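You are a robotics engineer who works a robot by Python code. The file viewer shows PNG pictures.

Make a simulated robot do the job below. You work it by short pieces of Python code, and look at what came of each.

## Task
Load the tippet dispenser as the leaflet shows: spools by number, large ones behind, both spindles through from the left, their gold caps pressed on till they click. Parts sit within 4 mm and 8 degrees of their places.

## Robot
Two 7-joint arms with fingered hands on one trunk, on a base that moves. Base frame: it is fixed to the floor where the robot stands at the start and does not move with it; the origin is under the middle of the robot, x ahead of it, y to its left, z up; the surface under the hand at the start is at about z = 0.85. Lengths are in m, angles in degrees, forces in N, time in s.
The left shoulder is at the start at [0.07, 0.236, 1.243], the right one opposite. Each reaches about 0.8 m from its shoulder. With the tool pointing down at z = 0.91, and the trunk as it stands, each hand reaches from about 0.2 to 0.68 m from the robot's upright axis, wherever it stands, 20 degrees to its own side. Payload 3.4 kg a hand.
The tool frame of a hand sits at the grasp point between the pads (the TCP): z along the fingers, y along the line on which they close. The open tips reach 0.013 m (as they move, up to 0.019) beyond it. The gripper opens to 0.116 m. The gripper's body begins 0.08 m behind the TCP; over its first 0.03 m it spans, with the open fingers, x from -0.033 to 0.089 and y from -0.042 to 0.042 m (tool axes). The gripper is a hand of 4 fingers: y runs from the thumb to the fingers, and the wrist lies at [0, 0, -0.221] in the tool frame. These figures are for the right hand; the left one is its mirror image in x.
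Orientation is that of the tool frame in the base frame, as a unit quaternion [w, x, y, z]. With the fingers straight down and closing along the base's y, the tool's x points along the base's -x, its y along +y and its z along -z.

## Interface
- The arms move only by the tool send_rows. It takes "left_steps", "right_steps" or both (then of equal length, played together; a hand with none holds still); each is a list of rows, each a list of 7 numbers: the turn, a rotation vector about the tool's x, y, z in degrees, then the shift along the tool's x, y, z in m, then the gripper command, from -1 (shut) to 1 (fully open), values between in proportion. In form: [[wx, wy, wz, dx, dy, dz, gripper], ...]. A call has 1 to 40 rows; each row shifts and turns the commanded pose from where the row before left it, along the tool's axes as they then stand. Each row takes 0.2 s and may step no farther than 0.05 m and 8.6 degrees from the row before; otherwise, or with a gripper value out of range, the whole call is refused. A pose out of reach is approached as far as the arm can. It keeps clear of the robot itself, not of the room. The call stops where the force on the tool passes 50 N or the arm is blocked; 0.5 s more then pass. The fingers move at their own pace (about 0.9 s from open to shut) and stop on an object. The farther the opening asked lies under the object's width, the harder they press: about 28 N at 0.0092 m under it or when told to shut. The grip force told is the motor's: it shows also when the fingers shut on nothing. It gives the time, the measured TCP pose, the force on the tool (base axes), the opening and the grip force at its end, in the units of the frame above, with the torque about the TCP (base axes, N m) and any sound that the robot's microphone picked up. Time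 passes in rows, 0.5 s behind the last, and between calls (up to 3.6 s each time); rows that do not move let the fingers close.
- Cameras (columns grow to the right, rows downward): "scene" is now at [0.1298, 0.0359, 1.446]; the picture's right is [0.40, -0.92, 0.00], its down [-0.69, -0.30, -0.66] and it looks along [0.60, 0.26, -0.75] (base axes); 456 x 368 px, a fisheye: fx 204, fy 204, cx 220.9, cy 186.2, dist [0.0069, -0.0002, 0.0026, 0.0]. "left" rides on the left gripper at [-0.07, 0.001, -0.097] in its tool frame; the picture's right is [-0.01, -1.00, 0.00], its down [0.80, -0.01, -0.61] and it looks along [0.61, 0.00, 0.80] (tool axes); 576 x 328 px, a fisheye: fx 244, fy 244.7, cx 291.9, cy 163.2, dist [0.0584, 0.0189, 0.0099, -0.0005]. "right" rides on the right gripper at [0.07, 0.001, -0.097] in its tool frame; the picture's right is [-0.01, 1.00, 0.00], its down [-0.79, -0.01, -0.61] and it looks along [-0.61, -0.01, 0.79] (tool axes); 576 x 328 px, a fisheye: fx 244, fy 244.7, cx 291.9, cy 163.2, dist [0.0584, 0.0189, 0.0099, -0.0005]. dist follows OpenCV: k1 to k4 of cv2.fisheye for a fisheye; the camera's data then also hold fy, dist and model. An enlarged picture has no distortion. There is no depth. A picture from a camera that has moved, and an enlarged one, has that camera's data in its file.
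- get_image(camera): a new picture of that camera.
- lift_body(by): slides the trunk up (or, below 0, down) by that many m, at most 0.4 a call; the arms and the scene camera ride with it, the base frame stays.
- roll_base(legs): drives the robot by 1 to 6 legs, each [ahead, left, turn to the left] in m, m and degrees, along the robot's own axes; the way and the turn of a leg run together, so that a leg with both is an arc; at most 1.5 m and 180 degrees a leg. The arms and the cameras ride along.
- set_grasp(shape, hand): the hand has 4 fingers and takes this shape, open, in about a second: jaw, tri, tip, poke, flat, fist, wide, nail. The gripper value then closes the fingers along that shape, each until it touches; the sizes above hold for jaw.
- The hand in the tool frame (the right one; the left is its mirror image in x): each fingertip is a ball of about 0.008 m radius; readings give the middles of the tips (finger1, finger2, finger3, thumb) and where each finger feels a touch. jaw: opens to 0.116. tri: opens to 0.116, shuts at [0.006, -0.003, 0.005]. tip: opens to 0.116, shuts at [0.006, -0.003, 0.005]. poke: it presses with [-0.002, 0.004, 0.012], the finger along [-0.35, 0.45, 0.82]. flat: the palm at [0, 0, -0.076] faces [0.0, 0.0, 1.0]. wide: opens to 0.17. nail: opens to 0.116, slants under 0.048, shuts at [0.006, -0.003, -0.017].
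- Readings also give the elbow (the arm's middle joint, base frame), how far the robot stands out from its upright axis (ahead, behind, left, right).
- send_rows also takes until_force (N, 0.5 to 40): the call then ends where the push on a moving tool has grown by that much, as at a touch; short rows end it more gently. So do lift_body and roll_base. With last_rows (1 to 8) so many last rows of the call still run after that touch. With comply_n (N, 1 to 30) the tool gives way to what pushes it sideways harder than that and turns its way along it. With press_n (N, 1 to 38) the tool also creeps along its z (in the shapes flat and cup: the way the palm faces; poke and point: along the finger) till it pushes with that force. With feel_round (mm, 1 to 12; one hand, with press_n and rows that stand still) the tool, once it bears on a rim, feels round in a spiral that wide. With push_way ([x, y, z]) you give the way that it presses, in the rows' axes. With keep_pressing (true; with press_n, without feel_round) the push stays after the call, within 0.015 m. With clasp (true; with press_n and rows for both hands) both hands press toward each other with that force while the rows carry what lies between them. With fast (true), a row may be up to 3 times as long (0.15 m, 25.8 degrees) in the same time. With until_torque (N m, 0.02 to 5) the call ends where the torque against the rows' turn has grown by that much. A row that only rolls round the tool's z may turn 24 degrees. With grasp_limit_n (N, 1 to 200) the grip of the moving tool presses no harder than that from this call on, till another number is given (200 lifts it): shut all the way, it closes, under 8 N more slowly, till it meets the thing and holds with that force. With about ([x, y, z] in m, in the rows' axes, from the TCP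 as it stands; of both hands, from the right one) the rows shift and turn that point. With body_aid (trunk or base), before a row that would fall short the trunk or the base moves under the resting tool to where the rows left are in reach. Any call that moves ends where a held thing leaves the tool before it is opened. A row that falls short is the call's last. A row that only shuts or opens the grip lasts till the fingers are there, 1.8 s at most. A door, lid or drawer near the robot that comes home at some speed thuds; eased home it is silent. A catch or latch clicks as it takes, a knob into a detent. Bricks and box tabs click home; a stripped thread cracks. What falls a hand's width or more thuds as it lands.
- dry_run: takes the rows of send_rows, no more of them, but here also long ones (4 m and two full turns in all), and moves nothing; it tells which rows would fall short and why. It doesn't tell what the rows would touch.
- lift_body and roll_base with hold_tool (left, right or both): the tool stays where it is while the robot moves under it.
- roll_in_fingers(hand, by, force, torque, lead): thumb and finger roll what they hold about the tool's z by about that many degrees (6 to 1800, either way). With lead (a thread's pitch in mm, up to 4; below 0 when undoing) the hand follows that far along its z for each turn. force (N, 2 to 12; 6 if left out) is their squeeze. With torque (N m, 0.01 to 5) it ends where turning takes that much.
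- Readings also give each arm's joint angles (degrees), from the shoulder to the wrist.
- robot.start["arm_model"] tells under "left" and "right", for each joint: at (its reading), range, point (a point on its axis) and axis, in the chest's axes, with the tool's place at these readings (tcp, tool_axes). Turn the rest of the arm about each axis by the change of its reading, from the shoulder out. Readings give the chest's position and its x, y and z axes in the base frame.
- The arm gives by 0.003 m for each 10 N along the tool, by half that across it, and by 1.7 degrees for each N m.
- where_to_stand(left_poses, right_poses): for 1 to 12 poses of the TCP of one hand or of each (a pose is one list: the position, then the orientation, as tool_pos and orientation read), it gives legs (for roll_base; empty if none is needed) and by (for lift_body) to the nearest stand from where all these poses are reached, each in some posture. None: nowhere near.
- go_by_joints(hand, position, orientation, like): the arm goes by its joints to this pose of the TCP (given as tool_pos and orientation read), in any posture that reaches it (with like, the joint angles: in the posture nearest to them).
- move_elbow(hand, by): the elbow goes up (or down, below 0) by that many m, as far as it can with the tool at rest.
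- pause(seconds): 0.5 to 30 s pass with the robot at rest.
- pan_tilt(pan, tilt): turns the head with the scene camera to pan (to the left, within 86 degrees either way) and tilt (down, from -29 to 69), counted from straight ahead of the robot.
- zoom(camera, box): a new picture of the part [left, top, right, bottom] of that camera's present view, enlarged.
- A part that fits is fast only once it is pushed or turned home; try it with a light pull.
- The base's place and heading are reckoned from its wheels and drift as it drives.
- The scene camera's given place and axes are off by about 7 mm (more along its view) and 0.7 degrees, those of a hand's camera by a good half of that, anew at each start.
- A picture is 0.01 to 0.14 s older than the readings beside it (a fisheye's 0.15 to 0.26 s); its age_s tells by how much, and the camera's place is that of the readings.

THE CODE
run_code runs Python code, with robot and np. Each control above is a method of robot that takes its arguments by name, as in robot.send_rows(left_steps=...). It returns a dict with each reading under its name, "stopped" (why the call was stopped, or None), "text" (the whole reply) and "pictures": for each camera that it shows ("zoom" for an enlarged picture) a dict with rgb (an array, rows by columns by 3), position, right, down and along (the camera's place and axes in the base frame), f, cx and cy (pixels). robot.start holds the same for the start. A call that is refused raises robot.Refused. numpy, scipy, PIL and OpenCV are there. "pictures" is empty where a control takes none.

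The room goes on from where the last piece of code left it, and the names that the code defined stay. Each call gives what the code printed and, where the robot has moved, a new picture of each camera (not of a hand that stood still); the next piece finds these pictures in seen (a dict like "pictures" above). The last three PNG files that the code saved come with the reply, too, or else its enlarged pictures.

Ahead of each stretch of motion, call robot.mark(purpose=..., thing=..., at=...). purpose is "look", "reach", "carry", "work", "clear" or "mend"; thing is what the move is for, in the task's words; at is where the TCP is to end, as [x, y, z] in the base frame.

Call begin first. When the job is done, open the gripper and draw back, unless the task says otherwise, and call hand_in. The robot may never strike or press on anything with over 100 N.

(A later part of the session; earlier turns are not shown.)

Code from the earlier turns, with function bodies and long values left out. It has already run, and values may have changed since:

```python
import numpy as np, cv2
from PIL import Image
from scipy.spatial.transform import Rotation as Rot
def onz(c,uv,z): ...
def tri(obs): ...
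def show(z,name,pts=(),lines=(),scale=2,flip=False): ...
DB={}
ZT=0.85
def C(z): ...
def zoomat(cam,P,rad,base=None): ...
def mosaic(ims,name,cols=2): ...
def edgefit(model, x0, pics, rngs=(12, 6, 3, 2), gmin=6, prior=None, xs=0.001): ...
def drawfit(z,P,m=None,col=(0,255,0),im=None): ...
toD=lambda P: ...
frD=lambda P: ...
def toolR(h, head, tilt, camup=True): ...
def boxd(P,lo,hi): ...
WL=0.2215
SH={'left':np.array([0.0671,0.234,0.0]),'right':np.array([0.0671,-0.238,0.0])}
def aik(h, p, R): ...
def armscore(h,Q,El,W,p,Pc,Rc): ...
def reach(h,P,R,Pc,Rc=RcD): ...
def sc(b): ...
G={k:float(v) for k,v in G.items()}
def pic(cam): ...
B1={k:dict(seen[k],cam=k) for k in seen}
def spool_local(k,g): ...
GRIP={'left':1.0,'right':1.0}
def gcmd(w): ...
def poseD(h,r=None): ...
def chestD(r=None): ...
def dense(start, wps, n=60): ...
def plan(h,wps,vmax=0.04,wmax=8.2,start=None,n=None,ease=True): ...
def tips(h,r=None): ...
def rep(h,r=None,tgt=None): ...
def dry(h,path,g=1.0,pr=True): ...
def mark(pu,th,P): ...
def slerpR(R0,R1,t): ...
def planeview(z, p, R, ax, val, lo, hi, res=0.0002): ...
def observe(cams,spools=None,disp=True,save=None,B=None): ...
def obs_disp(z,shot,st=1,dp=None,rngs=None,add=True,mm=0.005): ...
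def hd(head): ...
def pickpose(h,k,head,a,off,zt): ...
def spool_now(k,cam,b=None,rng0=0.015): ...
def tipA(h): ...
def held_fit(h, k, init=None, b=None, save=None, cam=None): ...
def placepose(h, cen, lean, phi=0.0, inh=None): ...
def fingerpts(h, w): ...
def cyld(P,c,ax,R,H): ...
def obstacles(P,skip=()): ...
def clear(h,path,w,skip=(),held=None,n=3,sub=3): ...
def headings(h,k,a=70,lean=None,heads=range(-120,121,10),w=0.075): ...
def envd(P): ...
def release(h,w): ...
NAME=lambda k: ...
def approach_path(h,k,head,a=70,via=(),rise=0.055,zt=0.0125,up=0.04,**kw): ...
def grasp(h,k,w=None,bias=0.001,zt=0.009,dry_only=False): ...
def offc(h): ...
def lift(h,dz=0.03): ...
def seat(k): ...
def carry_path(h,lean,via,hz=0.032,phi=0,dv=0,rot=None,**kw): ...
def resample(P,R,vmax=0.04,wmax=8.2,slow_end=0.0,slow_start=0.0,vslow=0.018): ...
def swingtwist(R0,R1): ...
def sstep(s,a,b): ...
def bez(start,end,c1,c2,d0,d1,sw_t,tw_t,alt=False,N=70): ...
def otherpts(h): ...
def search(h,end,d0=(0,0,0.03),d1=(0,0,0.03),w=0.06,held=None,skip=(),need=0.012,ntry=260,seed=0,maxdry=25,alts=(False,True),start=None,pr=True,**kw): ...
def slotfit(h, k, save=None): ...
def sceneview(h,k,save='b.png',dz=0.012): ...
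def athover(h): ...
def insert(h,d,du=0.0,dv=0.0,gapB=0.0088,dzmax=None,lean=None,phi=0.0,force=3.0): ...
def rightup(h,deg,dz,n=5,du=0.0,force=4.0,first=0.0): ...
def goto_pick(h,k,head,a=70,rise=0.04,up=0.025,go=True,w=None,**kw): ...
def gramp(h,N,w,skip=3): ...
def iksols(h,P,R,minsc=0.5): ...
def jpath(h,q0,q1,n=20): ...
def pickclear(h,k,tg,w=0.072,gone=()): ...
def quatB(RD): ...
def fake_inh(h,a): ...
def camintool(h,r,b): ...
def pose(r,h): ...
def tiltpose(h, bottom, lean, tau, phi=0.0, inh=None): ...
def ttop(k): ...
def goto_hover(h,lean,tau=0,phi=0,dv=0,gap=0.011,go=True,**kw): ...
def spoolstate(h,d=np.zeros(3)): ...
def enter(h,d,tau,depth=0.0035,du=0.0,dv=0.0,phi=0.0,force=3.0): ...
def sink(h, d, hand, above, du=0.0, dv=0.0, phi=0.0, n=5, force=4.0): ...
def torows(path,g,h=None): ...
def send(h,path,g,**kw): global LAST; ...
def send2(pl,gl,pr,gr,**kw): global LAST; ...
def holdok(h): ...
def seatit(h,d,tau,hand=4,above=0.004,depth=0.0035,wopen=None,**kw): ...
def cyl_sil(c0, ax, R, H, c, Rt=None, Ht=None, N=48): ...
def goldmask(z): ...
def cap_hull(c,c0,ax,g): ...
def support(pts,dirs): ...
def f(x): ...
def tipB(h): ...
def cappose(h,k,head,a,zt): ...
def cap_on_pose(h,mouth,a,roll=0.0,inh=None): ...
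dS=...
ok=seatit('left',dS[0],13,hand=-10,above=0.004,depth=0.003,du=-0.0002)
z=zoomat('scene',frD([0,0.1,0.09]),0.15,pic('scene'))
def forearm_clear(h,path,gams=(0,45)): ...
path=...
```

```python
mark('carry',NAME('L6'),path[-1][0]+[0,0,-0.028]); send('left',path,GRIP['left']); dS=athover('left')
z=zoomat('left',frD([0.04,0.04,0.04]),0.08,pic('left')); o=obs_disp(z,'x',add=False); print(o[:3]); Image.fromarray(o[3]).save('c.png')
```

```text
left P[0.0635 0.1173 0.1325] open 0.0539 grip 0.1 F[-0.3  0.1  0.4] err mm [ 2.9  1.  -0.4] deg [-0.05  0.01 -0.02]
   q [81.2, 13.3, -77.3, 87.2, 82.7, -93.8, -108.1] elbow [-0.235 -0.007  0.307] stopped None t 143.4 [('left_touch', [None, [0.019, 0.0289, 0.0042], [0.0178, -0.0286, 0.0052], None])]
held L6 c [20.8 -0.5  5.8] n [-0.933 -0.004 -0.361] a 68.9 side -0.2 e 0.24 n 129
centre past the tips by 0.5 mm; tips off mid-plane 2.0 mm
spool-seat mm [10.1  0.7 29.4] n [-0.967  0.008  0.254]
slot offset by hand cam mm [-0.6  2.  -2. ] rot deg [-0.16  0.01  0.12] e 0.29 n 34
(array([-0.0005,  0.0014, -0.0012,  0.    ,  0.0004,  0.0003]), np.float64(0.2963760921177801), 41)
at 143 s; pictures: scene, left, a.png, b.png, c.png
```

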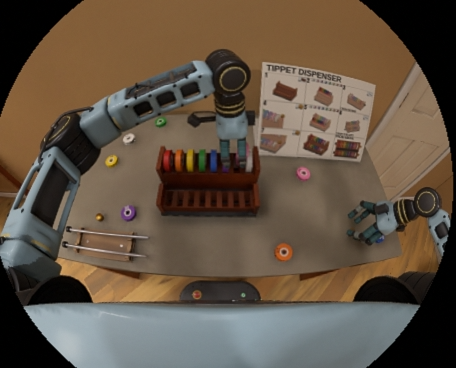

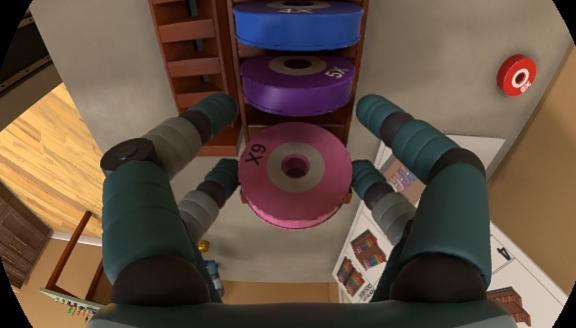

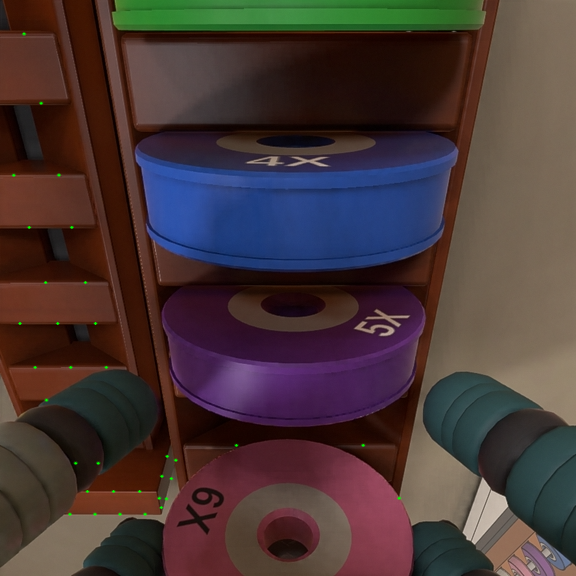

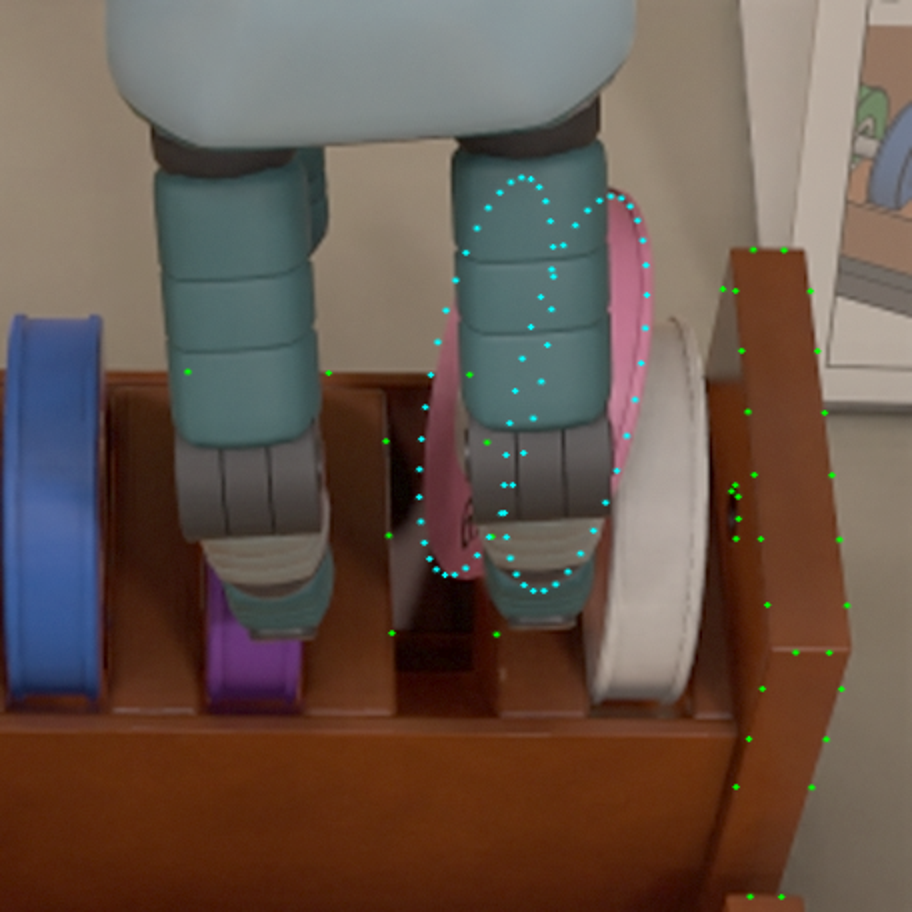

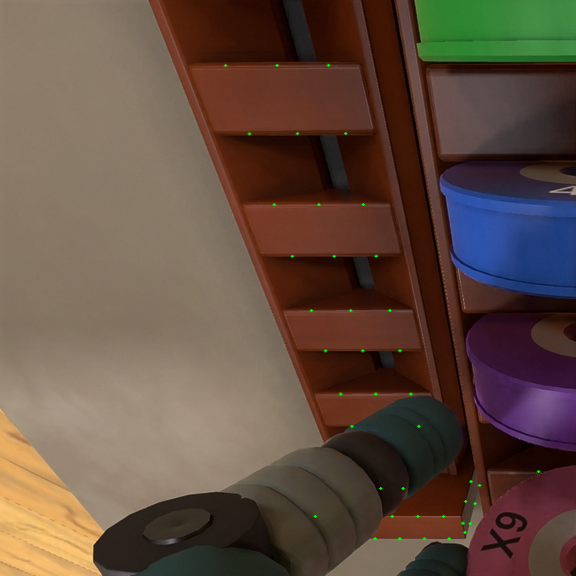

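```python
ok=seatit('left',np.array([-0.0005,0.0014,-0.0015]),14,hand=-11,above=0.005,depth=0.003)
```

```text
bottom: du 3.1 dv -0.7 above trough 11.5 | centre over seat 30.9 du 10.6 | tilt 14.7 yaw 0.5 | hand tilt 6.4
clear [(-1.7, 'L5', 'row 1', 'pt 10'), (11.5, 'disp', 'row 1', 'pt 0')]
left P[0.0577 0.1193 0.1146] open 0.0541 grip 0.0 F[ 0.2 -1.   0.3] err mm [-1.8  1.5 -1.5] deg [-0.03 -0.15 -0.02]
   q [79.2, 14.9, -77.9, 88.2, 81.5, -91.7, -108.3] elbow [-0.244 -0.008  0.295] stopped None t 145.1 [('left_touch', [None, [0.0188, 0.0292, 0.0048], [0.018, -0.0291, 0.0049], None])]
held L6 c [20.8 -0.2  5.8] n [-0.929 -0.005 -0.371] a 68.2 side -0.3 e 0.28 n 106
centre past the tips by 0.3 mm; tips off mid-plane 1.7 mm
bottom: du -2.7 dv 1.1 above trough -6.1 | centre over seat 13.4 du 4.7 | tilt 14.5 yaw 0.1 | hand tilt 7.3
NOT released
at 145 s; pictures: scene, left, b.png, a.png
```

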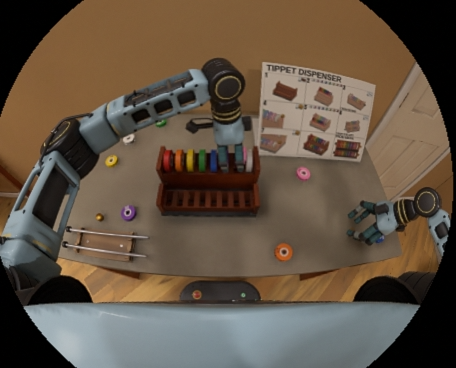

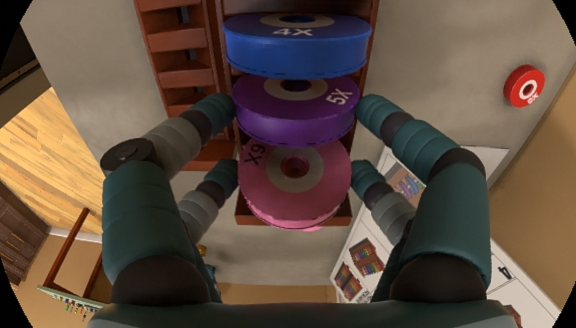

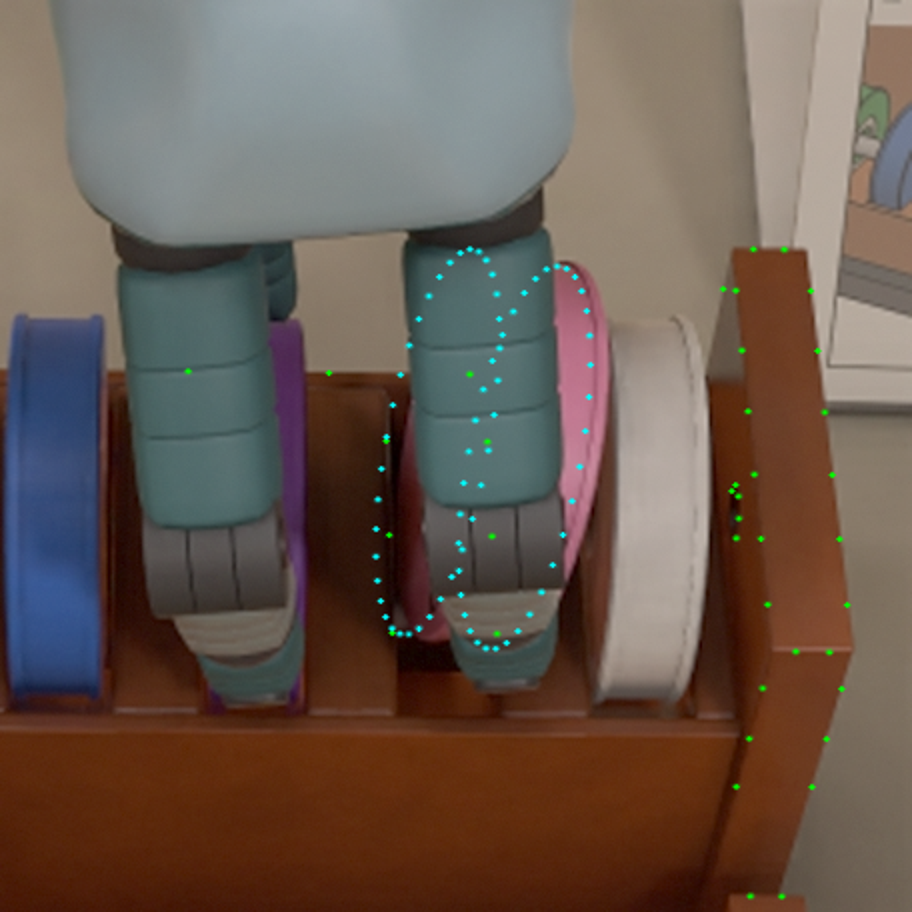

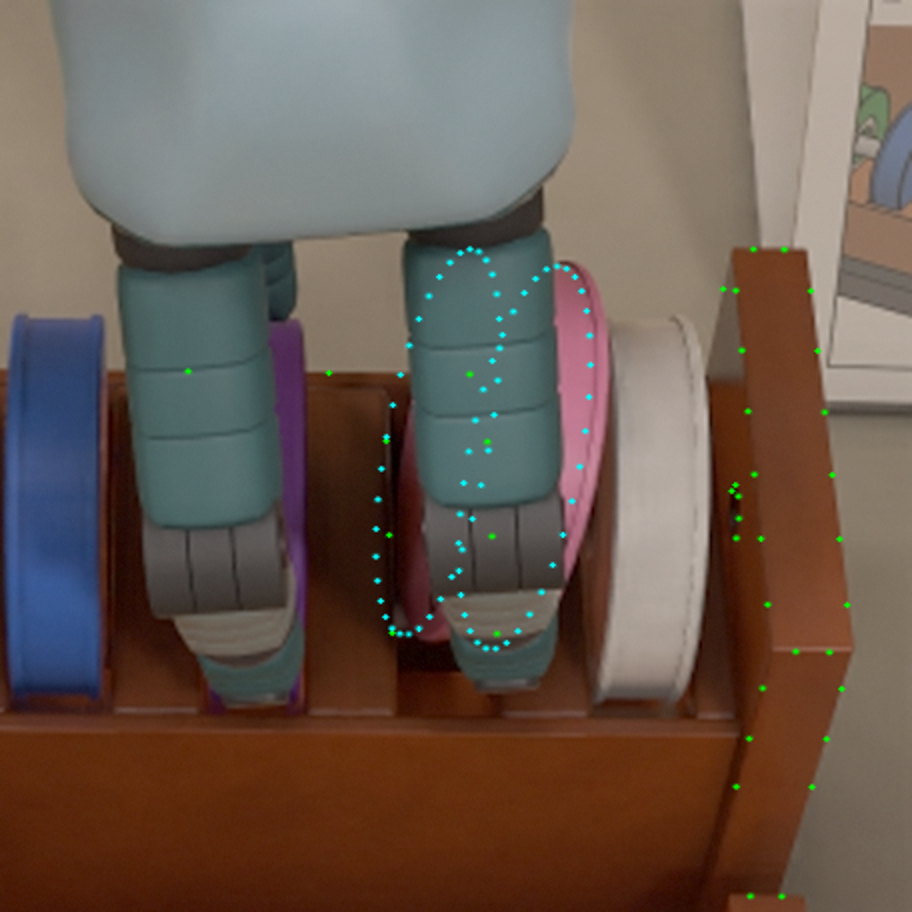

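```python
def dispoff(h,k,save=None):
    # dispenser offset at the slot as the hand camera sees it now (front row as the landmark when the rear is hidden)
    b=pic(h); cam=toD(C(b)['position']); s=seat(k); sg=np.sign(cam[0]-s[0]); u=np.clip(s[0]+sg*0.045,-0.115,0.115)
    z=zoomat(h,frD([u,0.06,0.05]),0.085,b); x,e,n,im=obs_disp(z,'x',add=False); cen=np.array([0,0.08,0.06])
    d=(Rot.from_rotvec(x[3:]*10).apply(s-cen)+cen+x[:3])-s; print('offset mm',(d*1000).round(1),'e %.2f n %d'%(e,n))
    if save: Image.fromarray(im).save(save)
    return d,n,e
d,n,e=dispoff('left','L6','c.png'); spoolstate('left',d)
if n>25 and abs(d[0]+0.0025)<0.002:
    b,c_=sink('left',d,-11,0.005)
    if c_[2]<0.009: release('left',0.070)
```

```text
offset mm [-1.9 -0.  -2.2] e 0.31 n 34
bottom: du -1.3 dv 2.6 above trough -5.4 | centre over seat 14.1 du 6.1 | tilt 14.5 yaw 0.1 | hand tilt 7.3
clear [(-3.0, 'L5', 'row 1', 'pt 10'), (5.3, 'disp', 'row 5', 'pt 20')]
left P[0.0539 0.116  0.1115] open 0.0547 grip 0.0 F[0.4 1.1 0.5] err mm [ 0.7 -1.1  0.4] deg [-0.15  0.2   0.07]
   q [84.2, 2.3, -84.6, 76.1, 80.0, -104.1, -107.0] elbow [-0.184 -0.002  0.316] stopped None t 146.8 [('left_touch', [None, [0.0185, 0.0284, 0.0045], [0.0194, -0.0287, 0.0056], [-0.0179, -0.0296, 0.007]])]
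held L6 c [21.7 -0.4  4.4] n [-0.995 -0.003  0.099] a 95.7 side -0.1 e 0.33 n 114
bottom: du -1.4 dv -0.5 above trough -14.7 | centre over seat 5.6 du 1.4 | tilt 5.5 yaw -0.1 | hand tilt -11.2
left P[0.054  0.1156 0.1116] open 0.0688 grip 0.0 F[-0.9  1.2  0.6] err mm [ 0.1 -0.4  0. ] deg [ 0.01 -0.03  0.02]
   q [84.2, 2.3, -84.6, 76.1, 80.0, -104.0, -107.0] elbow [-0.184 -0.002  0.316] stopped None t 147.6 []
at 148 s; pictures: scene, left, c.png, b.png
```

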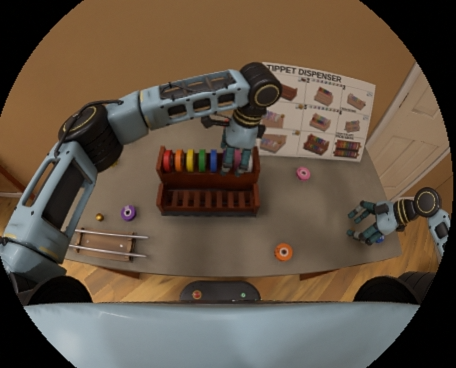

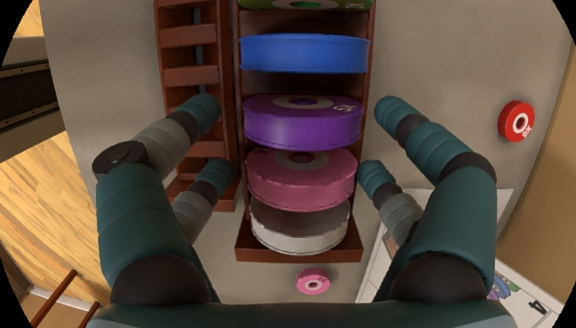

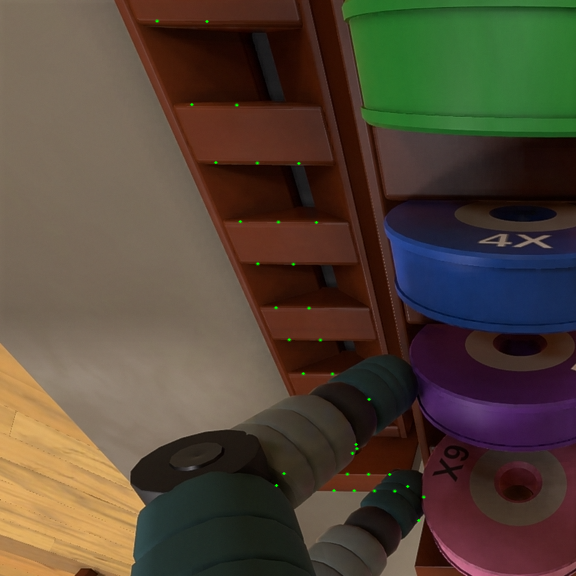

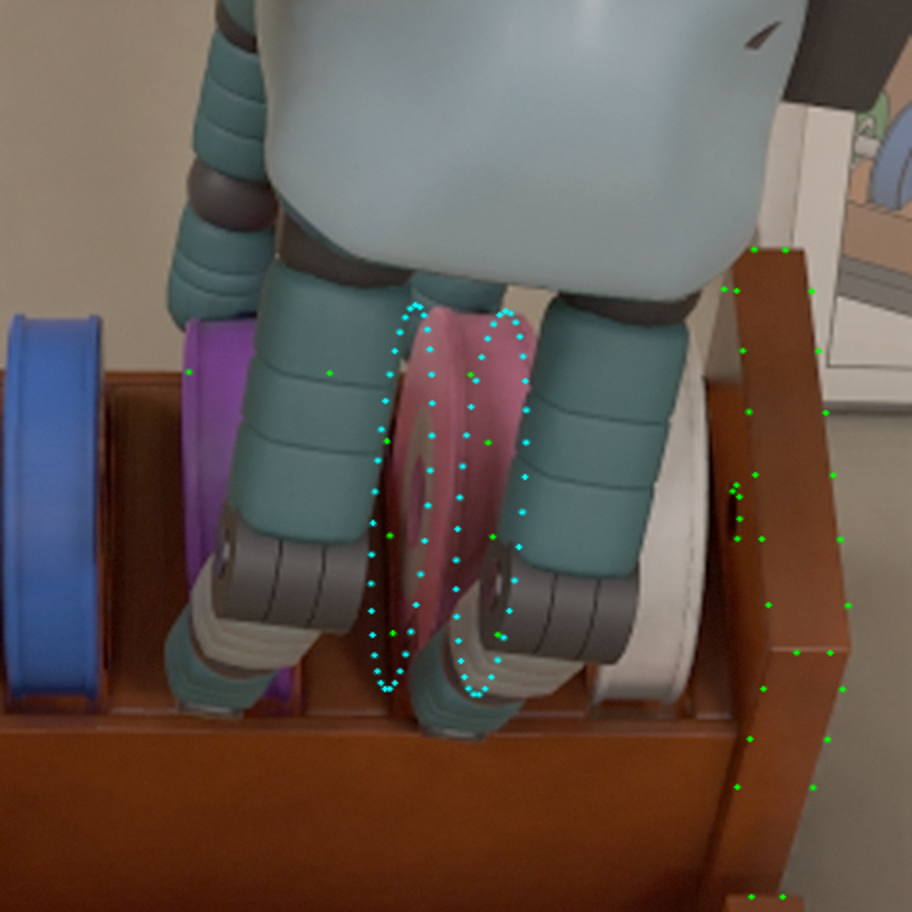

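```python
h2=lambda uv:(np.array(uv,float)+0.5)/2-0.5
cl=C(B1['left']); cL=C(DB['s_spL']); cR=C(DB['s_spR'])
ROD={}
for nm,kn,tp,kl,tl in [('rear',(570,301),(668,250),(191.6,109.6),(414.1,112.1)),('front',(457,540),(600,605),(199.1,143.1),(403.4,145.1))]:
    a,e1=tri([(cL,h2(kn)),(cl,kl)]); b,e2=tri([(cR,h2(tp)),(cl,tl)]); ROD[nm]=(toD(a),toD(b)); print(nm,toD(a),toD(b),np.linalg.norm(a-b),np.round(e1+e2,4))
zr_=np.mean([ROD[k][i][2] for k in ROD for i in (0,1)])
for c_,pts in ((cR,[(500,221),(500,276)]),(cL,[(530,255),(530,348)]),(cL,[(476,307),(531,305)])):
    P=[toD(onz(c_,h2(u),ZT+zr_)) for u in pts]; print(P[0],P[1],np.linalg.norm(P[0]-P[1]))
for uv in [(770,270),(655,505)]: print('post',toD(onz(cL,h2(uv),ZT+zr_+0.004)))
for uv in [(300,195),(205,548)]: print('post',toD(onz(cR,h2(uv),ZT+zr_+0.004)))
Pc,Rc=chestD()
for tilt in (0,15,-15):
  R=toolR('left',-90,tilt,False)
  for nm,v,z in [('rest rear',-0.073,zr_),('rest front',-0.123,zr_),('lift',-0.073,zr_+0.05),('hole f',G['vf'],G['zf']),('hole r',G['vr'],G['zr'])]:
    print(tilt,nm,[sc(reach('left',np.array([u,v,z]),R,Pc,Rc)) for u in (-0.42,-0.39,-0.35,-0.3,-0.25,-0.2,-0.16)])
```

```text
rear [-0.4307 -0.0715  0.0188] [-0.1533 -0.0712  0.0185] 0.27744777789687924 [0.0005 0.0005 0.0002 0.0002]
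front [-0.4314 -0.1214  0.0177] [-0.1539 -0.1214  0.0173] 0.27748615061024046 [0.0004 0.0004 0.0004 0.0004]
[-0.1794 -0.0671  0.0181] [-0.1776 -0.0753  0.0181] 0.008345690508058784
[-0.4446 -0.061   0.0181] [-0.4347 -0.0814  0.0181] 0.022774673205771628
[-0.4508 -0.0726  0.0181] [-0.439  -0.0721  0.0181] 0.01181637626468806
post [-0.3868 -0.065   0.0221]
post [-0.3893 -0.1147  0.0221]
post [-0.2081 -0.0647  0.0221]
post [-0.2089 -0.1148  0.0221]
0 rest rear [' 1.0', ' 0.7', ' 0.4', ' 0.2', '   -', '   -', '   -']
0 rest front [' 0.6', ' 0.4', ' 0.1', '   -', '   -', '   -', '   -']
0 lift [' 0.8', ' 0.6', ' 0.3', '   -', '   -', '   -', '   -']
0 hole f [' 1.0', ' 1.0', ' 1.0', ' 1.0', ' 1.0', ' 1.0', ' 0.5']
0 hole r [' 1.0', ' 1.0', ' 1.0', ' 1.0', ' 1.0', ' 1.0', ' 1.0']
15 rest rear [' 1.0', ' 1.0', ' 0.9', ' 0.5', ' 0.2', ' 0.1', '   -']
15 rest front [' 1.0', ' 0.9', ' 0.5', ' 0.1', '   -', '   -', '   -']
15 lift [' 1.0', ' 1.0', ' 0.7', ' 0.3', ' 0.1', '   -', '   -']
15 hole f [' 1.0', ' 1.0', ' 1.0', ' 1.0', ' 1.0', ' 1.0', ' 1.0']
15 hole r [' 1.0', ' 1.0', ' 1.0', ' 1.0', ' 1.0', ' 1.0', ' 1.0']
-15 rest rear [' 0.6', ' 0.4', ' 0.2', ' 0.0', '   -', ' 0.0', ' 0.2']
-15 rest front [' 0.2', '   -', '   -', '   -', '   -', '   -', '   -']
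-15 lift [' 0.4', ' 0.2', '   -', '   -', '   -', '   -', '   -']
-15 hole f [' 1.0', ' 1.0', ' 1.0', ' 1.0', ' 1.0', ' 0.6', ' 0.2']
-15 hole r [' 1.0', ' 1.0', ' 1.0', ' 1.0', ' 1.0', ' 1.0', ' 1.0']
at 148 s; pictures: none, as the robot has not moved
```

```python
_obst=obstacles
RODS={'rear':(-0.431,-0.0714,0.0183),'front':(-0.4314,-0.1214,0.0180)}   # knob inner face (u,v,z) of rods lying about
RL_=0.2775
def obstacles(P,skip=()):
    o=_obst(P,skip)
    o['rest']=np.min([boxd(P,(-0.402,-0.142,0),(-0.192,-0.05,0.005)),boxd(P,(-0.395,-0.14,0),(-0.381,-0.053,0.023)),boxd(P,(-0.215,-0.14,0),(-0.201,-0.053,0.023))],0)
    for k,(u,v,z) in RODS.items():
        if k in skip: continue
        o['rod_'+k]=np.minimum(cyld(P,(u+RL_/2,v,z),0,0.004,RL_),cyld(P,(u-0.006,v,z),0,0.011,0.012))
    return o
def envd(P):
    d=np.minimum(boxd(P,(-0.135,0,0),(0.135,0.07,0.072)),boxd(P,(-0.135,0.08,0),(0.135,0.16,0.13)))
    d=np.minimum(d,0.45-P[...,1]); d=np.minimum(d,np.maximum(boxd(P,(0.145,0.21,0),(0.61,0.46,0.31)),(0.21-P[...,1])*0.94+P[...,2]*0.33))
    return np.minimum(d,boxd(P,(-0.445,-0.14,0),(-0.15,-0.055,0.028)))
mark('clear',NAME('L6'),poseD('left')[0]+[0,0,0.05])
LAST=robot.set_grasp(shape='jaw',hand='left'); GRIP['left']=1.0; rep('left')
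RV=toolR('left',-90,0,False)
tg=(np.array([-0.35,-0.0714,0.0183+0.0045+0.008]),RV)
path=search('left',tg,d0=(0,0,0.04),d1=(0,0,0.03),w=0.05,vmax=0.045,wmax=8.3,slow_end=0.025,slow_start=0.02,skip=('rear',))
if path: print(clear('left',path[:5],0.116),clear('left',path[-4:],0.028))
```

```text
left P[0.0541 0.1156 0.1116] open 0.1144 grip 0.1 F[ 0.2 -1.   0.3]
   q [84.2, 2.3, -84.6, 76.1, 80.0, -104.0, -107.0] elbow [-0.184 -0.002  0.316] stopped None t 148.4 []
path ok: 15 rows, 0.55 m (direct 0.45), alt False, 35 cands, 0 dry fails [(-4.9, 'L6', 'row 1', 'pt 20'), (-1.5, 'L5', 'row 1', 'pt 0'), (1.3, 'capL', 'row 15', 'pt 20')]
[(25.8, 'disp', 'row 1', 'pt 20'), (27.4, 'L6', 'row 1', 'pt 21'), (28.9, 'L5', 'row 1', 'pt 0')] [(4.8, 'rest', 'row 3', 'pt 10'), (11.5, 'capL', 'row 3', 'pt 21'), (11.6, 'rod_rear', 'row 3', 'pt 30')]
at 148 s; pictures: scene, left
```

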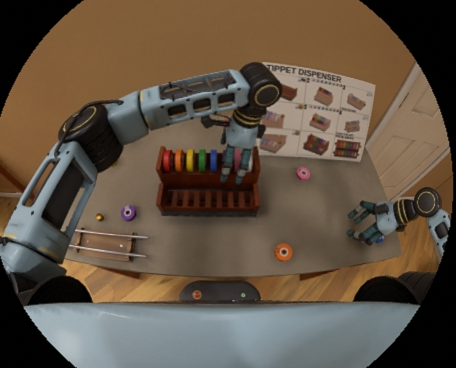

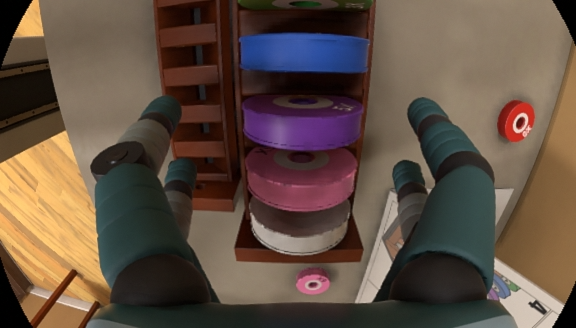

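```python
tg=(np.array([-0.345,-0.0714,0.0183+0.0045+0.016]),RV)
path=search('left',tg,d0=(0,0,0.04),d1=(0,0,0.02),w=0.072,vmax=0.045,wmax=8.3,slow_end=0.025,slow_start=0.02,skip=('rear','capL'))
N=len(path)-1; g=np.interp(np.arange(N),[2,N-5],[1,gcmd(0.026)]); print(clear('left',path[-5:],0.028))
mark('reach','rear spindle',[-0.345,-0.0714,0.023]); send('left',path,g); print(np.array(LAST['left_fingertips']))
z=zoomat('scene',frD([0,0.1,0.09]),0.15,pic('scene')); show(z,'a.png')
```

```text
path ok: 15 rows, 0.53 m (direct 0.45), alt False, 49 cands, 0 dry fails [(5.9, 'L6', 'row 1', 'pt 20'), (6.1, 'rod_front', 'row 15', 'pt 10'), (8.0, 'L5', 'row 1', 'pt 0')]
[(12.9, 'rest', 'row 4', 'pt 10'), (15.3, 'capL', 'row 4', 'pt 20'), (15.5, 'rod_rear', 'row 4', 'pt 0')]
left P[-0.3456 -0.0715  0.0371] open 0.0254 grip 0.2 F[ 0.5 -0.1  0.1] err mm [-0.6 -0.1 -1.7] deg [ 0.2  -0.11 -0.12]
   q [77.5, 108.9, -97.9, 138.8, 77.5, -73.7, -148.9] elbow [-0.47  -0.338  0.349] stopped None t 152.6 []
[[-0.0184  0.0209  0.0047]
 [ 0.0198  0.021   0.005 ]
 [ 0.0194 -0.0207  0.0052]
 [-0.0183 -0.0211  0.0054]]
at 153 s; pictures: scene, left, a.png
```

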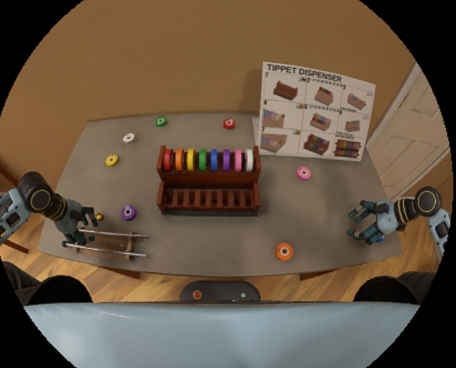

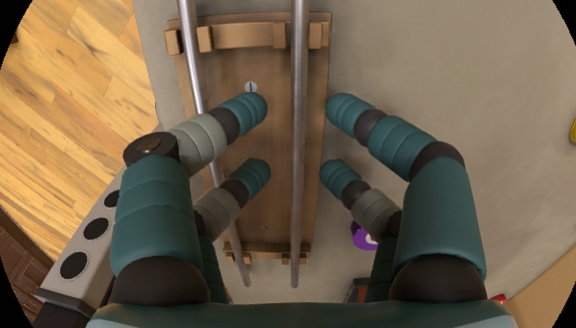

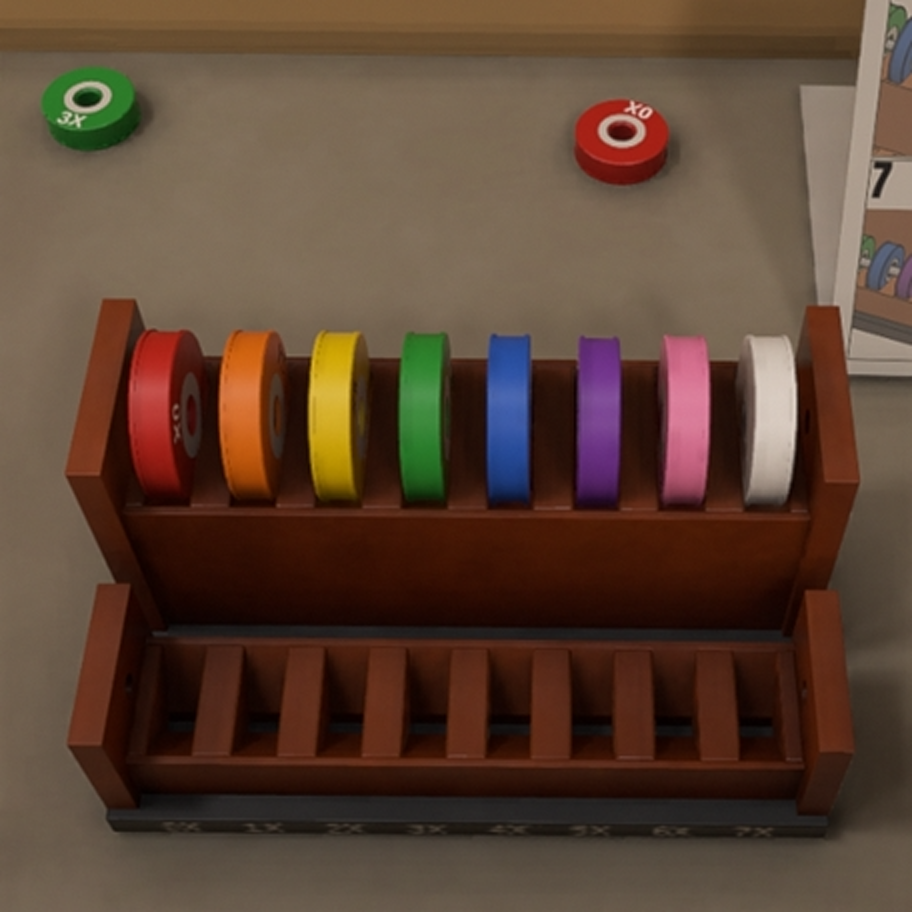

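```python
RR=0.004
def rod_sil(a,b,r,c,ts):
    ax=(b-a)/np.linalg.norm(b-a); Q=a+(b-a)*ts[:,None]; d=c['position']-Q; d-=ax*(d@ax)[:,None]; D=np.linalg.norm(d,axis=1,keepdims=True); d/=D; e=np.cross(ax,d)
    P=np.vstack([Q+r*(s*e*np.sqrt(1-(r/D)**2)+d*r/D) for s in (-1,1)]); return P,np.tile(ax,(len(P),1))
def rod_fit(pics,a0,b0,tsl,r=None,prior=(0.003,0.003),rngs=(14,8,5,3),save=None):
    # a0,b0: knob face and tip in D; free: v,z of both ends (and the radius if r is None)
    a0=np.array(a0,float); b0=np.array(b0,float); tmap={id(z):t for z,t in zip(pics,tsl)}; cur=[None]
    cs={}
    def ends(x): return frD(a0+[0,x[0],x[1]]),frD(b0+[0,x[2],x[3]])
    def mod(x,c):
        ts=tsl[[ (np.allclose(z['position'],c['_p']) and z['cx']==c['cx'] and z['cy']==c['cy']) for z in pics].index(True)]
        P,T=rod_sil(*ends(x),(r or RR+x[4]),c,ts); return P,T,((P-c['position'])@c['along'])>0.02
    for z in pics: z['_p']=z['position']
    x,e,n,obs=edgefit(mod,np.zeros(5),pics,rngs,gmin=5,prior=lambda x:np.r_[x[0]/prior[0],x[1]/prior[1],x[2]/prior[0],x[3]/prior[1],x[4]/0.001])
    if save: mosaic([cv2.resize(drawfit(z,mod(x,C(z))[0],o[3]),(576,576)) for z,o in zip(pics,obs)],save,min(3,len(pics)))
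    a,b=ends(x); print('rod',toD(a),toD(b),'r %.2f e %.2f n %d'%((r or RR+x[4])*1000,e,n)); return toD(a),toD(b)
bl=pic('left'); bs=pic('scene'); a0=np.array(RODS['rear']); b0=a0+[RL_,0,0]
z1=zoomat('left',frD([-0.34,-0.0714,0.018]),0.05,bl); z2=zoomat('left',frD([-0.22,-0.0714,0.018]),0.04,bl); z3=zoomat('scene',frD([-0.22,-0.0714,0.018]),0.08,bs)
ra,rb=rod_fit([z1,z2,z3],a0,b0,[np.linspace(0.2,0.5,14),np.linspace(0.55,0.97,14),np.linspace(0.55,0.97,14)],save='a.png')
print(tips('left'))
```

```text
rod [-0.431  -0.0701  0.0321] [-0.1535 -0.0699  0.0319] r 3.52 e 0.19 n 66
[[-0.364  -0.0923  0.0323]
 [-0.3258 -0.0925  0.0321]
 [-0.3261 -0.0508  0.032 ]
 [-0.3638 -0.0503  0.0317]]
at 153 s; pictures: a.png
```

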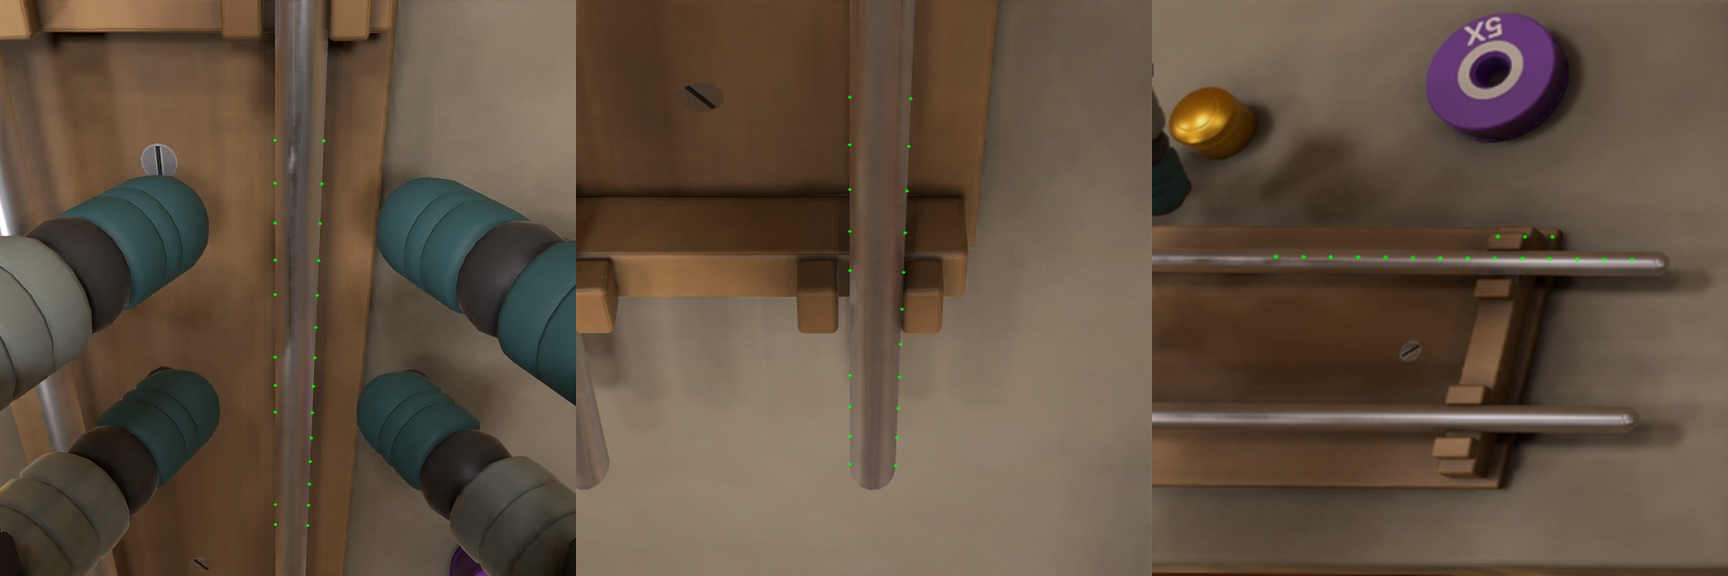

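```python
ra,rb=rod_fit([z1,z2],a0,b0,[np.linspace(0.2,0.5,14),np.linspace(0.55,0.97,14)],r=0.004,prior=(0.003,0.002))
p,R=poseD('left'); t=(p[0]-ra[0])/RL_; m=ra+(rb-ra)*t; print(m)
zrod=0.5*(m[2]+0.0183); tgt=np.array([p[0],m[1],zrod+0.005-0.0004])
ax=(rb-ra); ax[2]=0; ax/=np.linalg.norm(ax); Rg=np.stack([ax,np.cross([0,0,-1.],ax),[0,0,-1.]],1); print(tgt,Rg,R)
path=plan('left',[(tgt,Rg)],vmax=0.006)
send('left',path,gcmd(0.02),until_force=3.0); print(tips('left'))
bl=pic('left'); z1=zoomat('left',frD([-0.34,-0.0714,0.018]),0.04,bl); z2=zoomat('left',frD([-0.22,-0.0714,0.018]),0.04,bl)
ra,rb=rod_fit([z1,z2],ra,rb,[np.linspace(0.2,0.46,14),np.linspace(0.55,0.97,14)],r=0.004,prior=(0.003,0.002),save='a.png')
z=zoomat('scene',frD([-0.345,-0.0714,0.02]),0.04,pic('scene')); show(C(z),'b.png',[frD(t) for t in tips('left')],[(frD(ra),frD(rb))])
```

```text
rod [-0.431  -0.0697  0.0185] [-0.1535 -0.0695  0.018 ] r 4.00 e 0.15 n 56
[-0.3456 -0.0696  0.0183]
[-0.3456 -0.0696  0.0229] [[ 1.      0.0007  0.    ]
 [ 0.0007 -1.      0.    ]
 [ 0.      0.     -1.    ]] [[ 1.     -0.0021  0.002 ]
 [-0.0021 -1.      0.0036]
 [ 0.0019 -0.0036 -1.    ]]
left P[-0.3449 -0.0698  0.0238] open 0.0196 grip 0.1 F[ 0.3 -0.1  0.4] err mm [ 0.6 -0.1  0.9] deg [-0.33 -0.18  0.25]
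   q [76.1, 107.0, -99.3, 137.1, 76.1, -71.8, -147.9] elbow [-0.472 -0.329  0.351] stopped None t 153.9 []
[[-0.3632 -0.0878  0.0188]
 [-0.3257 -0.0878  0.0193]
 [-0.3263 -0.0522  0.0192]
 [-0.3629 -0.0515  0.0183]]
rod [-0.431  -0.0698  0.0178] [-0.1535 -0.0701  0.0179] r 4.00 e 0.15 n 61
at 154 s; pictures: scene, left, a.png, b.png
```

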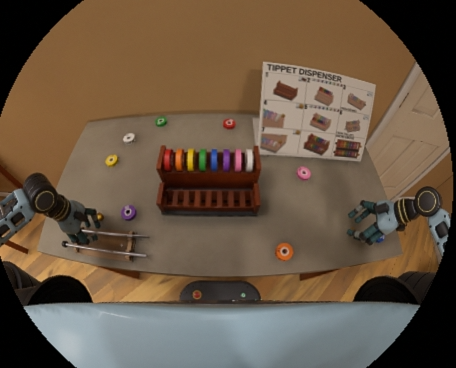

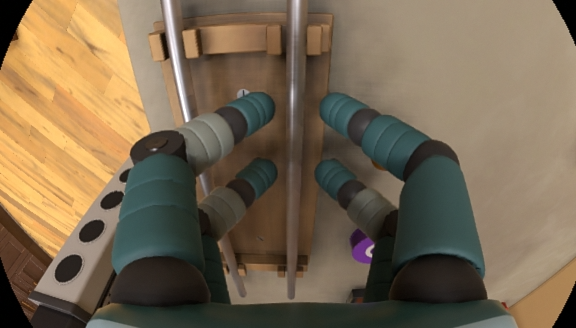

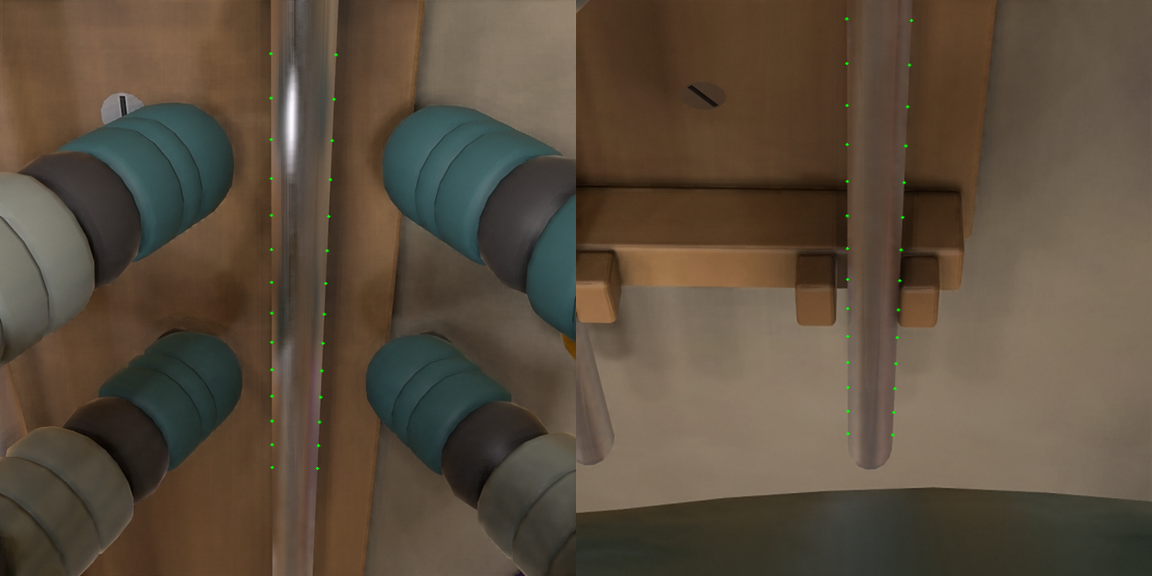

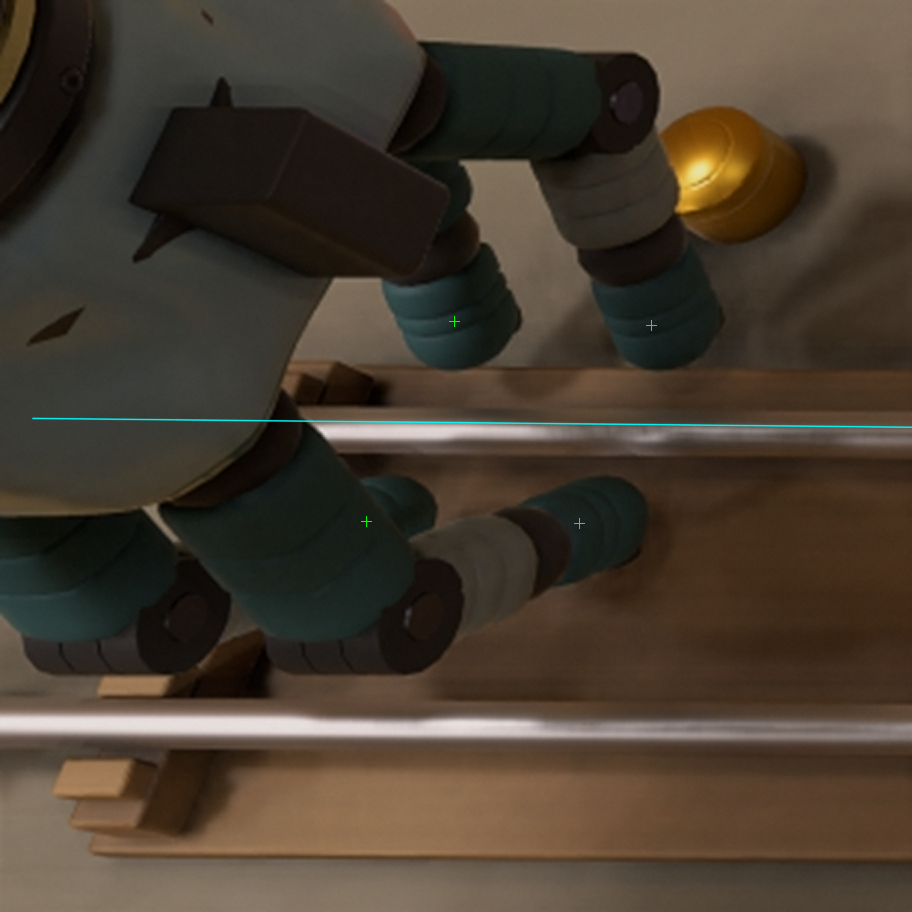

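```python
p,R=poseD('left'); p1=p+[0,0,-0.0011]
send('left',[(p,R),(p1,R),(p1,R)],[gcmd(0.014),-1.0]); print(np.array(LAST['left_fingertips']))
p,R=poseD('left')
def rod_held(h,save='a.png',scene=True):
    p,R=poseD(h); a,b=[p+R@x for x in RODH]; bl=pic(h); L=np.linalg.norm(b-a); t0=((p-a)@(b-a))/L**2
    z1=zoomat(h,frD(a+(b-a)*(t0-0.02)),0.04,bl); z2=zoomat(h,frD(a+(b-a)*0.78),0.04,bl)
    ra,rb=rod_fit([z1,z2],a,b,[np.linspace(t0-0.2,t0+0.2,16),np.linspace(0.55,0.97,16)],r=0.004,prior=(0.004,0.006),save=save)
    return ra,rb
RODH=[R.T@(ra-p),R.T@(rb-p)]
a_,b_=rod_held('left'); RODH=[R.T@(a_-p),R.T@(b_-p)]; print(RODH)
mark('carry','rear spindle',[-0.33,G['vr'],G['zr']+0.005])
send('left',plan('left',[(p+[0,0,0.02],R)],vmax=0.008),-1.0); print(np.array(LAST['left_fingertips']))
p,R=poseD('left'); a_,b_=rod_held('left'); print([R.T@(a_-p),R.T@(b_-p)],LAST['left_torque'])
z=zoomat('scene',frD([-0.29,-0.0714,0.04]),0.14,pic('scene')); show(C(z),'b.png',[frD(t) for t in tips('left')],[(frD(a_),frD(b_))])
```

```text
left P[-0.3447 -0.0705  0.022 ] open 0.0045 grip 28.1 F[-0.3 -0.6  0.2] err mm [ 0.2 -0.7 -0.6] deg [0.05 0.02 0.11]
   q [76.0, 106.8, -99.4, 137.0, 76.0, -71.6, -147.7] elbow [-0.473 -0.331  0.35 ] stopped None t 155.4 [('left_touch', [[-0.0192, 0.0069, 0.0037], [0.0191, 0.0065, 0.0044], [0.0183, -0.0018, 0.0038], [-0.0188, -0.0021, 0.0037]])]
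[[-0.0186  0.0119  0.0045]
 [ 0.0182  0.0105  0.0044]
 [ 0.0189 -0.0065  0.0041]
 [-0.0188 -0.0071  0.003 ]]
rod [-0.431  -0.0722  0.0178] [-0.1535 -0.0711  0.0178] r 4.00 e 0.12 n 55
[array([-0.0863,  0.001 ,  0.004 ]), array([0.1912, 0.0019, 0.0048])]
left P[-0.3464 -0.0708  0.0421] open 0.0044 grip 27.9 F[ 0.1 -0.2 -0.5] err mm [-1.7 -0.3  0.1] deg [0.03 0.04 0.01]
   q [77.1, 108.6, -96.3, 138.5, 78.9, -74.8, -148.6] elbow [-0.472 -0.333  0.35 ] stopped None t 156.6 [('left_touch', [[-0.0192, 0.006, 0.0043], [0.0186, 0.0057, 0.0041], [0.0189, -0.0022, 0.0041], [-0.0181, -0.0023, 0.0041]])]
[[-0.0186  0.0119  0.0045]
 [ 0.0183  0.0099  0.0041]
 [ 0.0189 -0.0064  0.0022]
 [-0.0192 -0.0059  0.0031]]
rod [-0.4327 -0.0731  0.0372] [-0.1552 -0.0706  0.0388] r 4.00 e 0.14 n 55
[array([-0.0863,  0.0016,  0.0047]), array([0.1912, 0.0011, 0.0037])] [0.0, -0.02, 0.0]
at 157 s; pictures: scene, left, a.png, b.png
```

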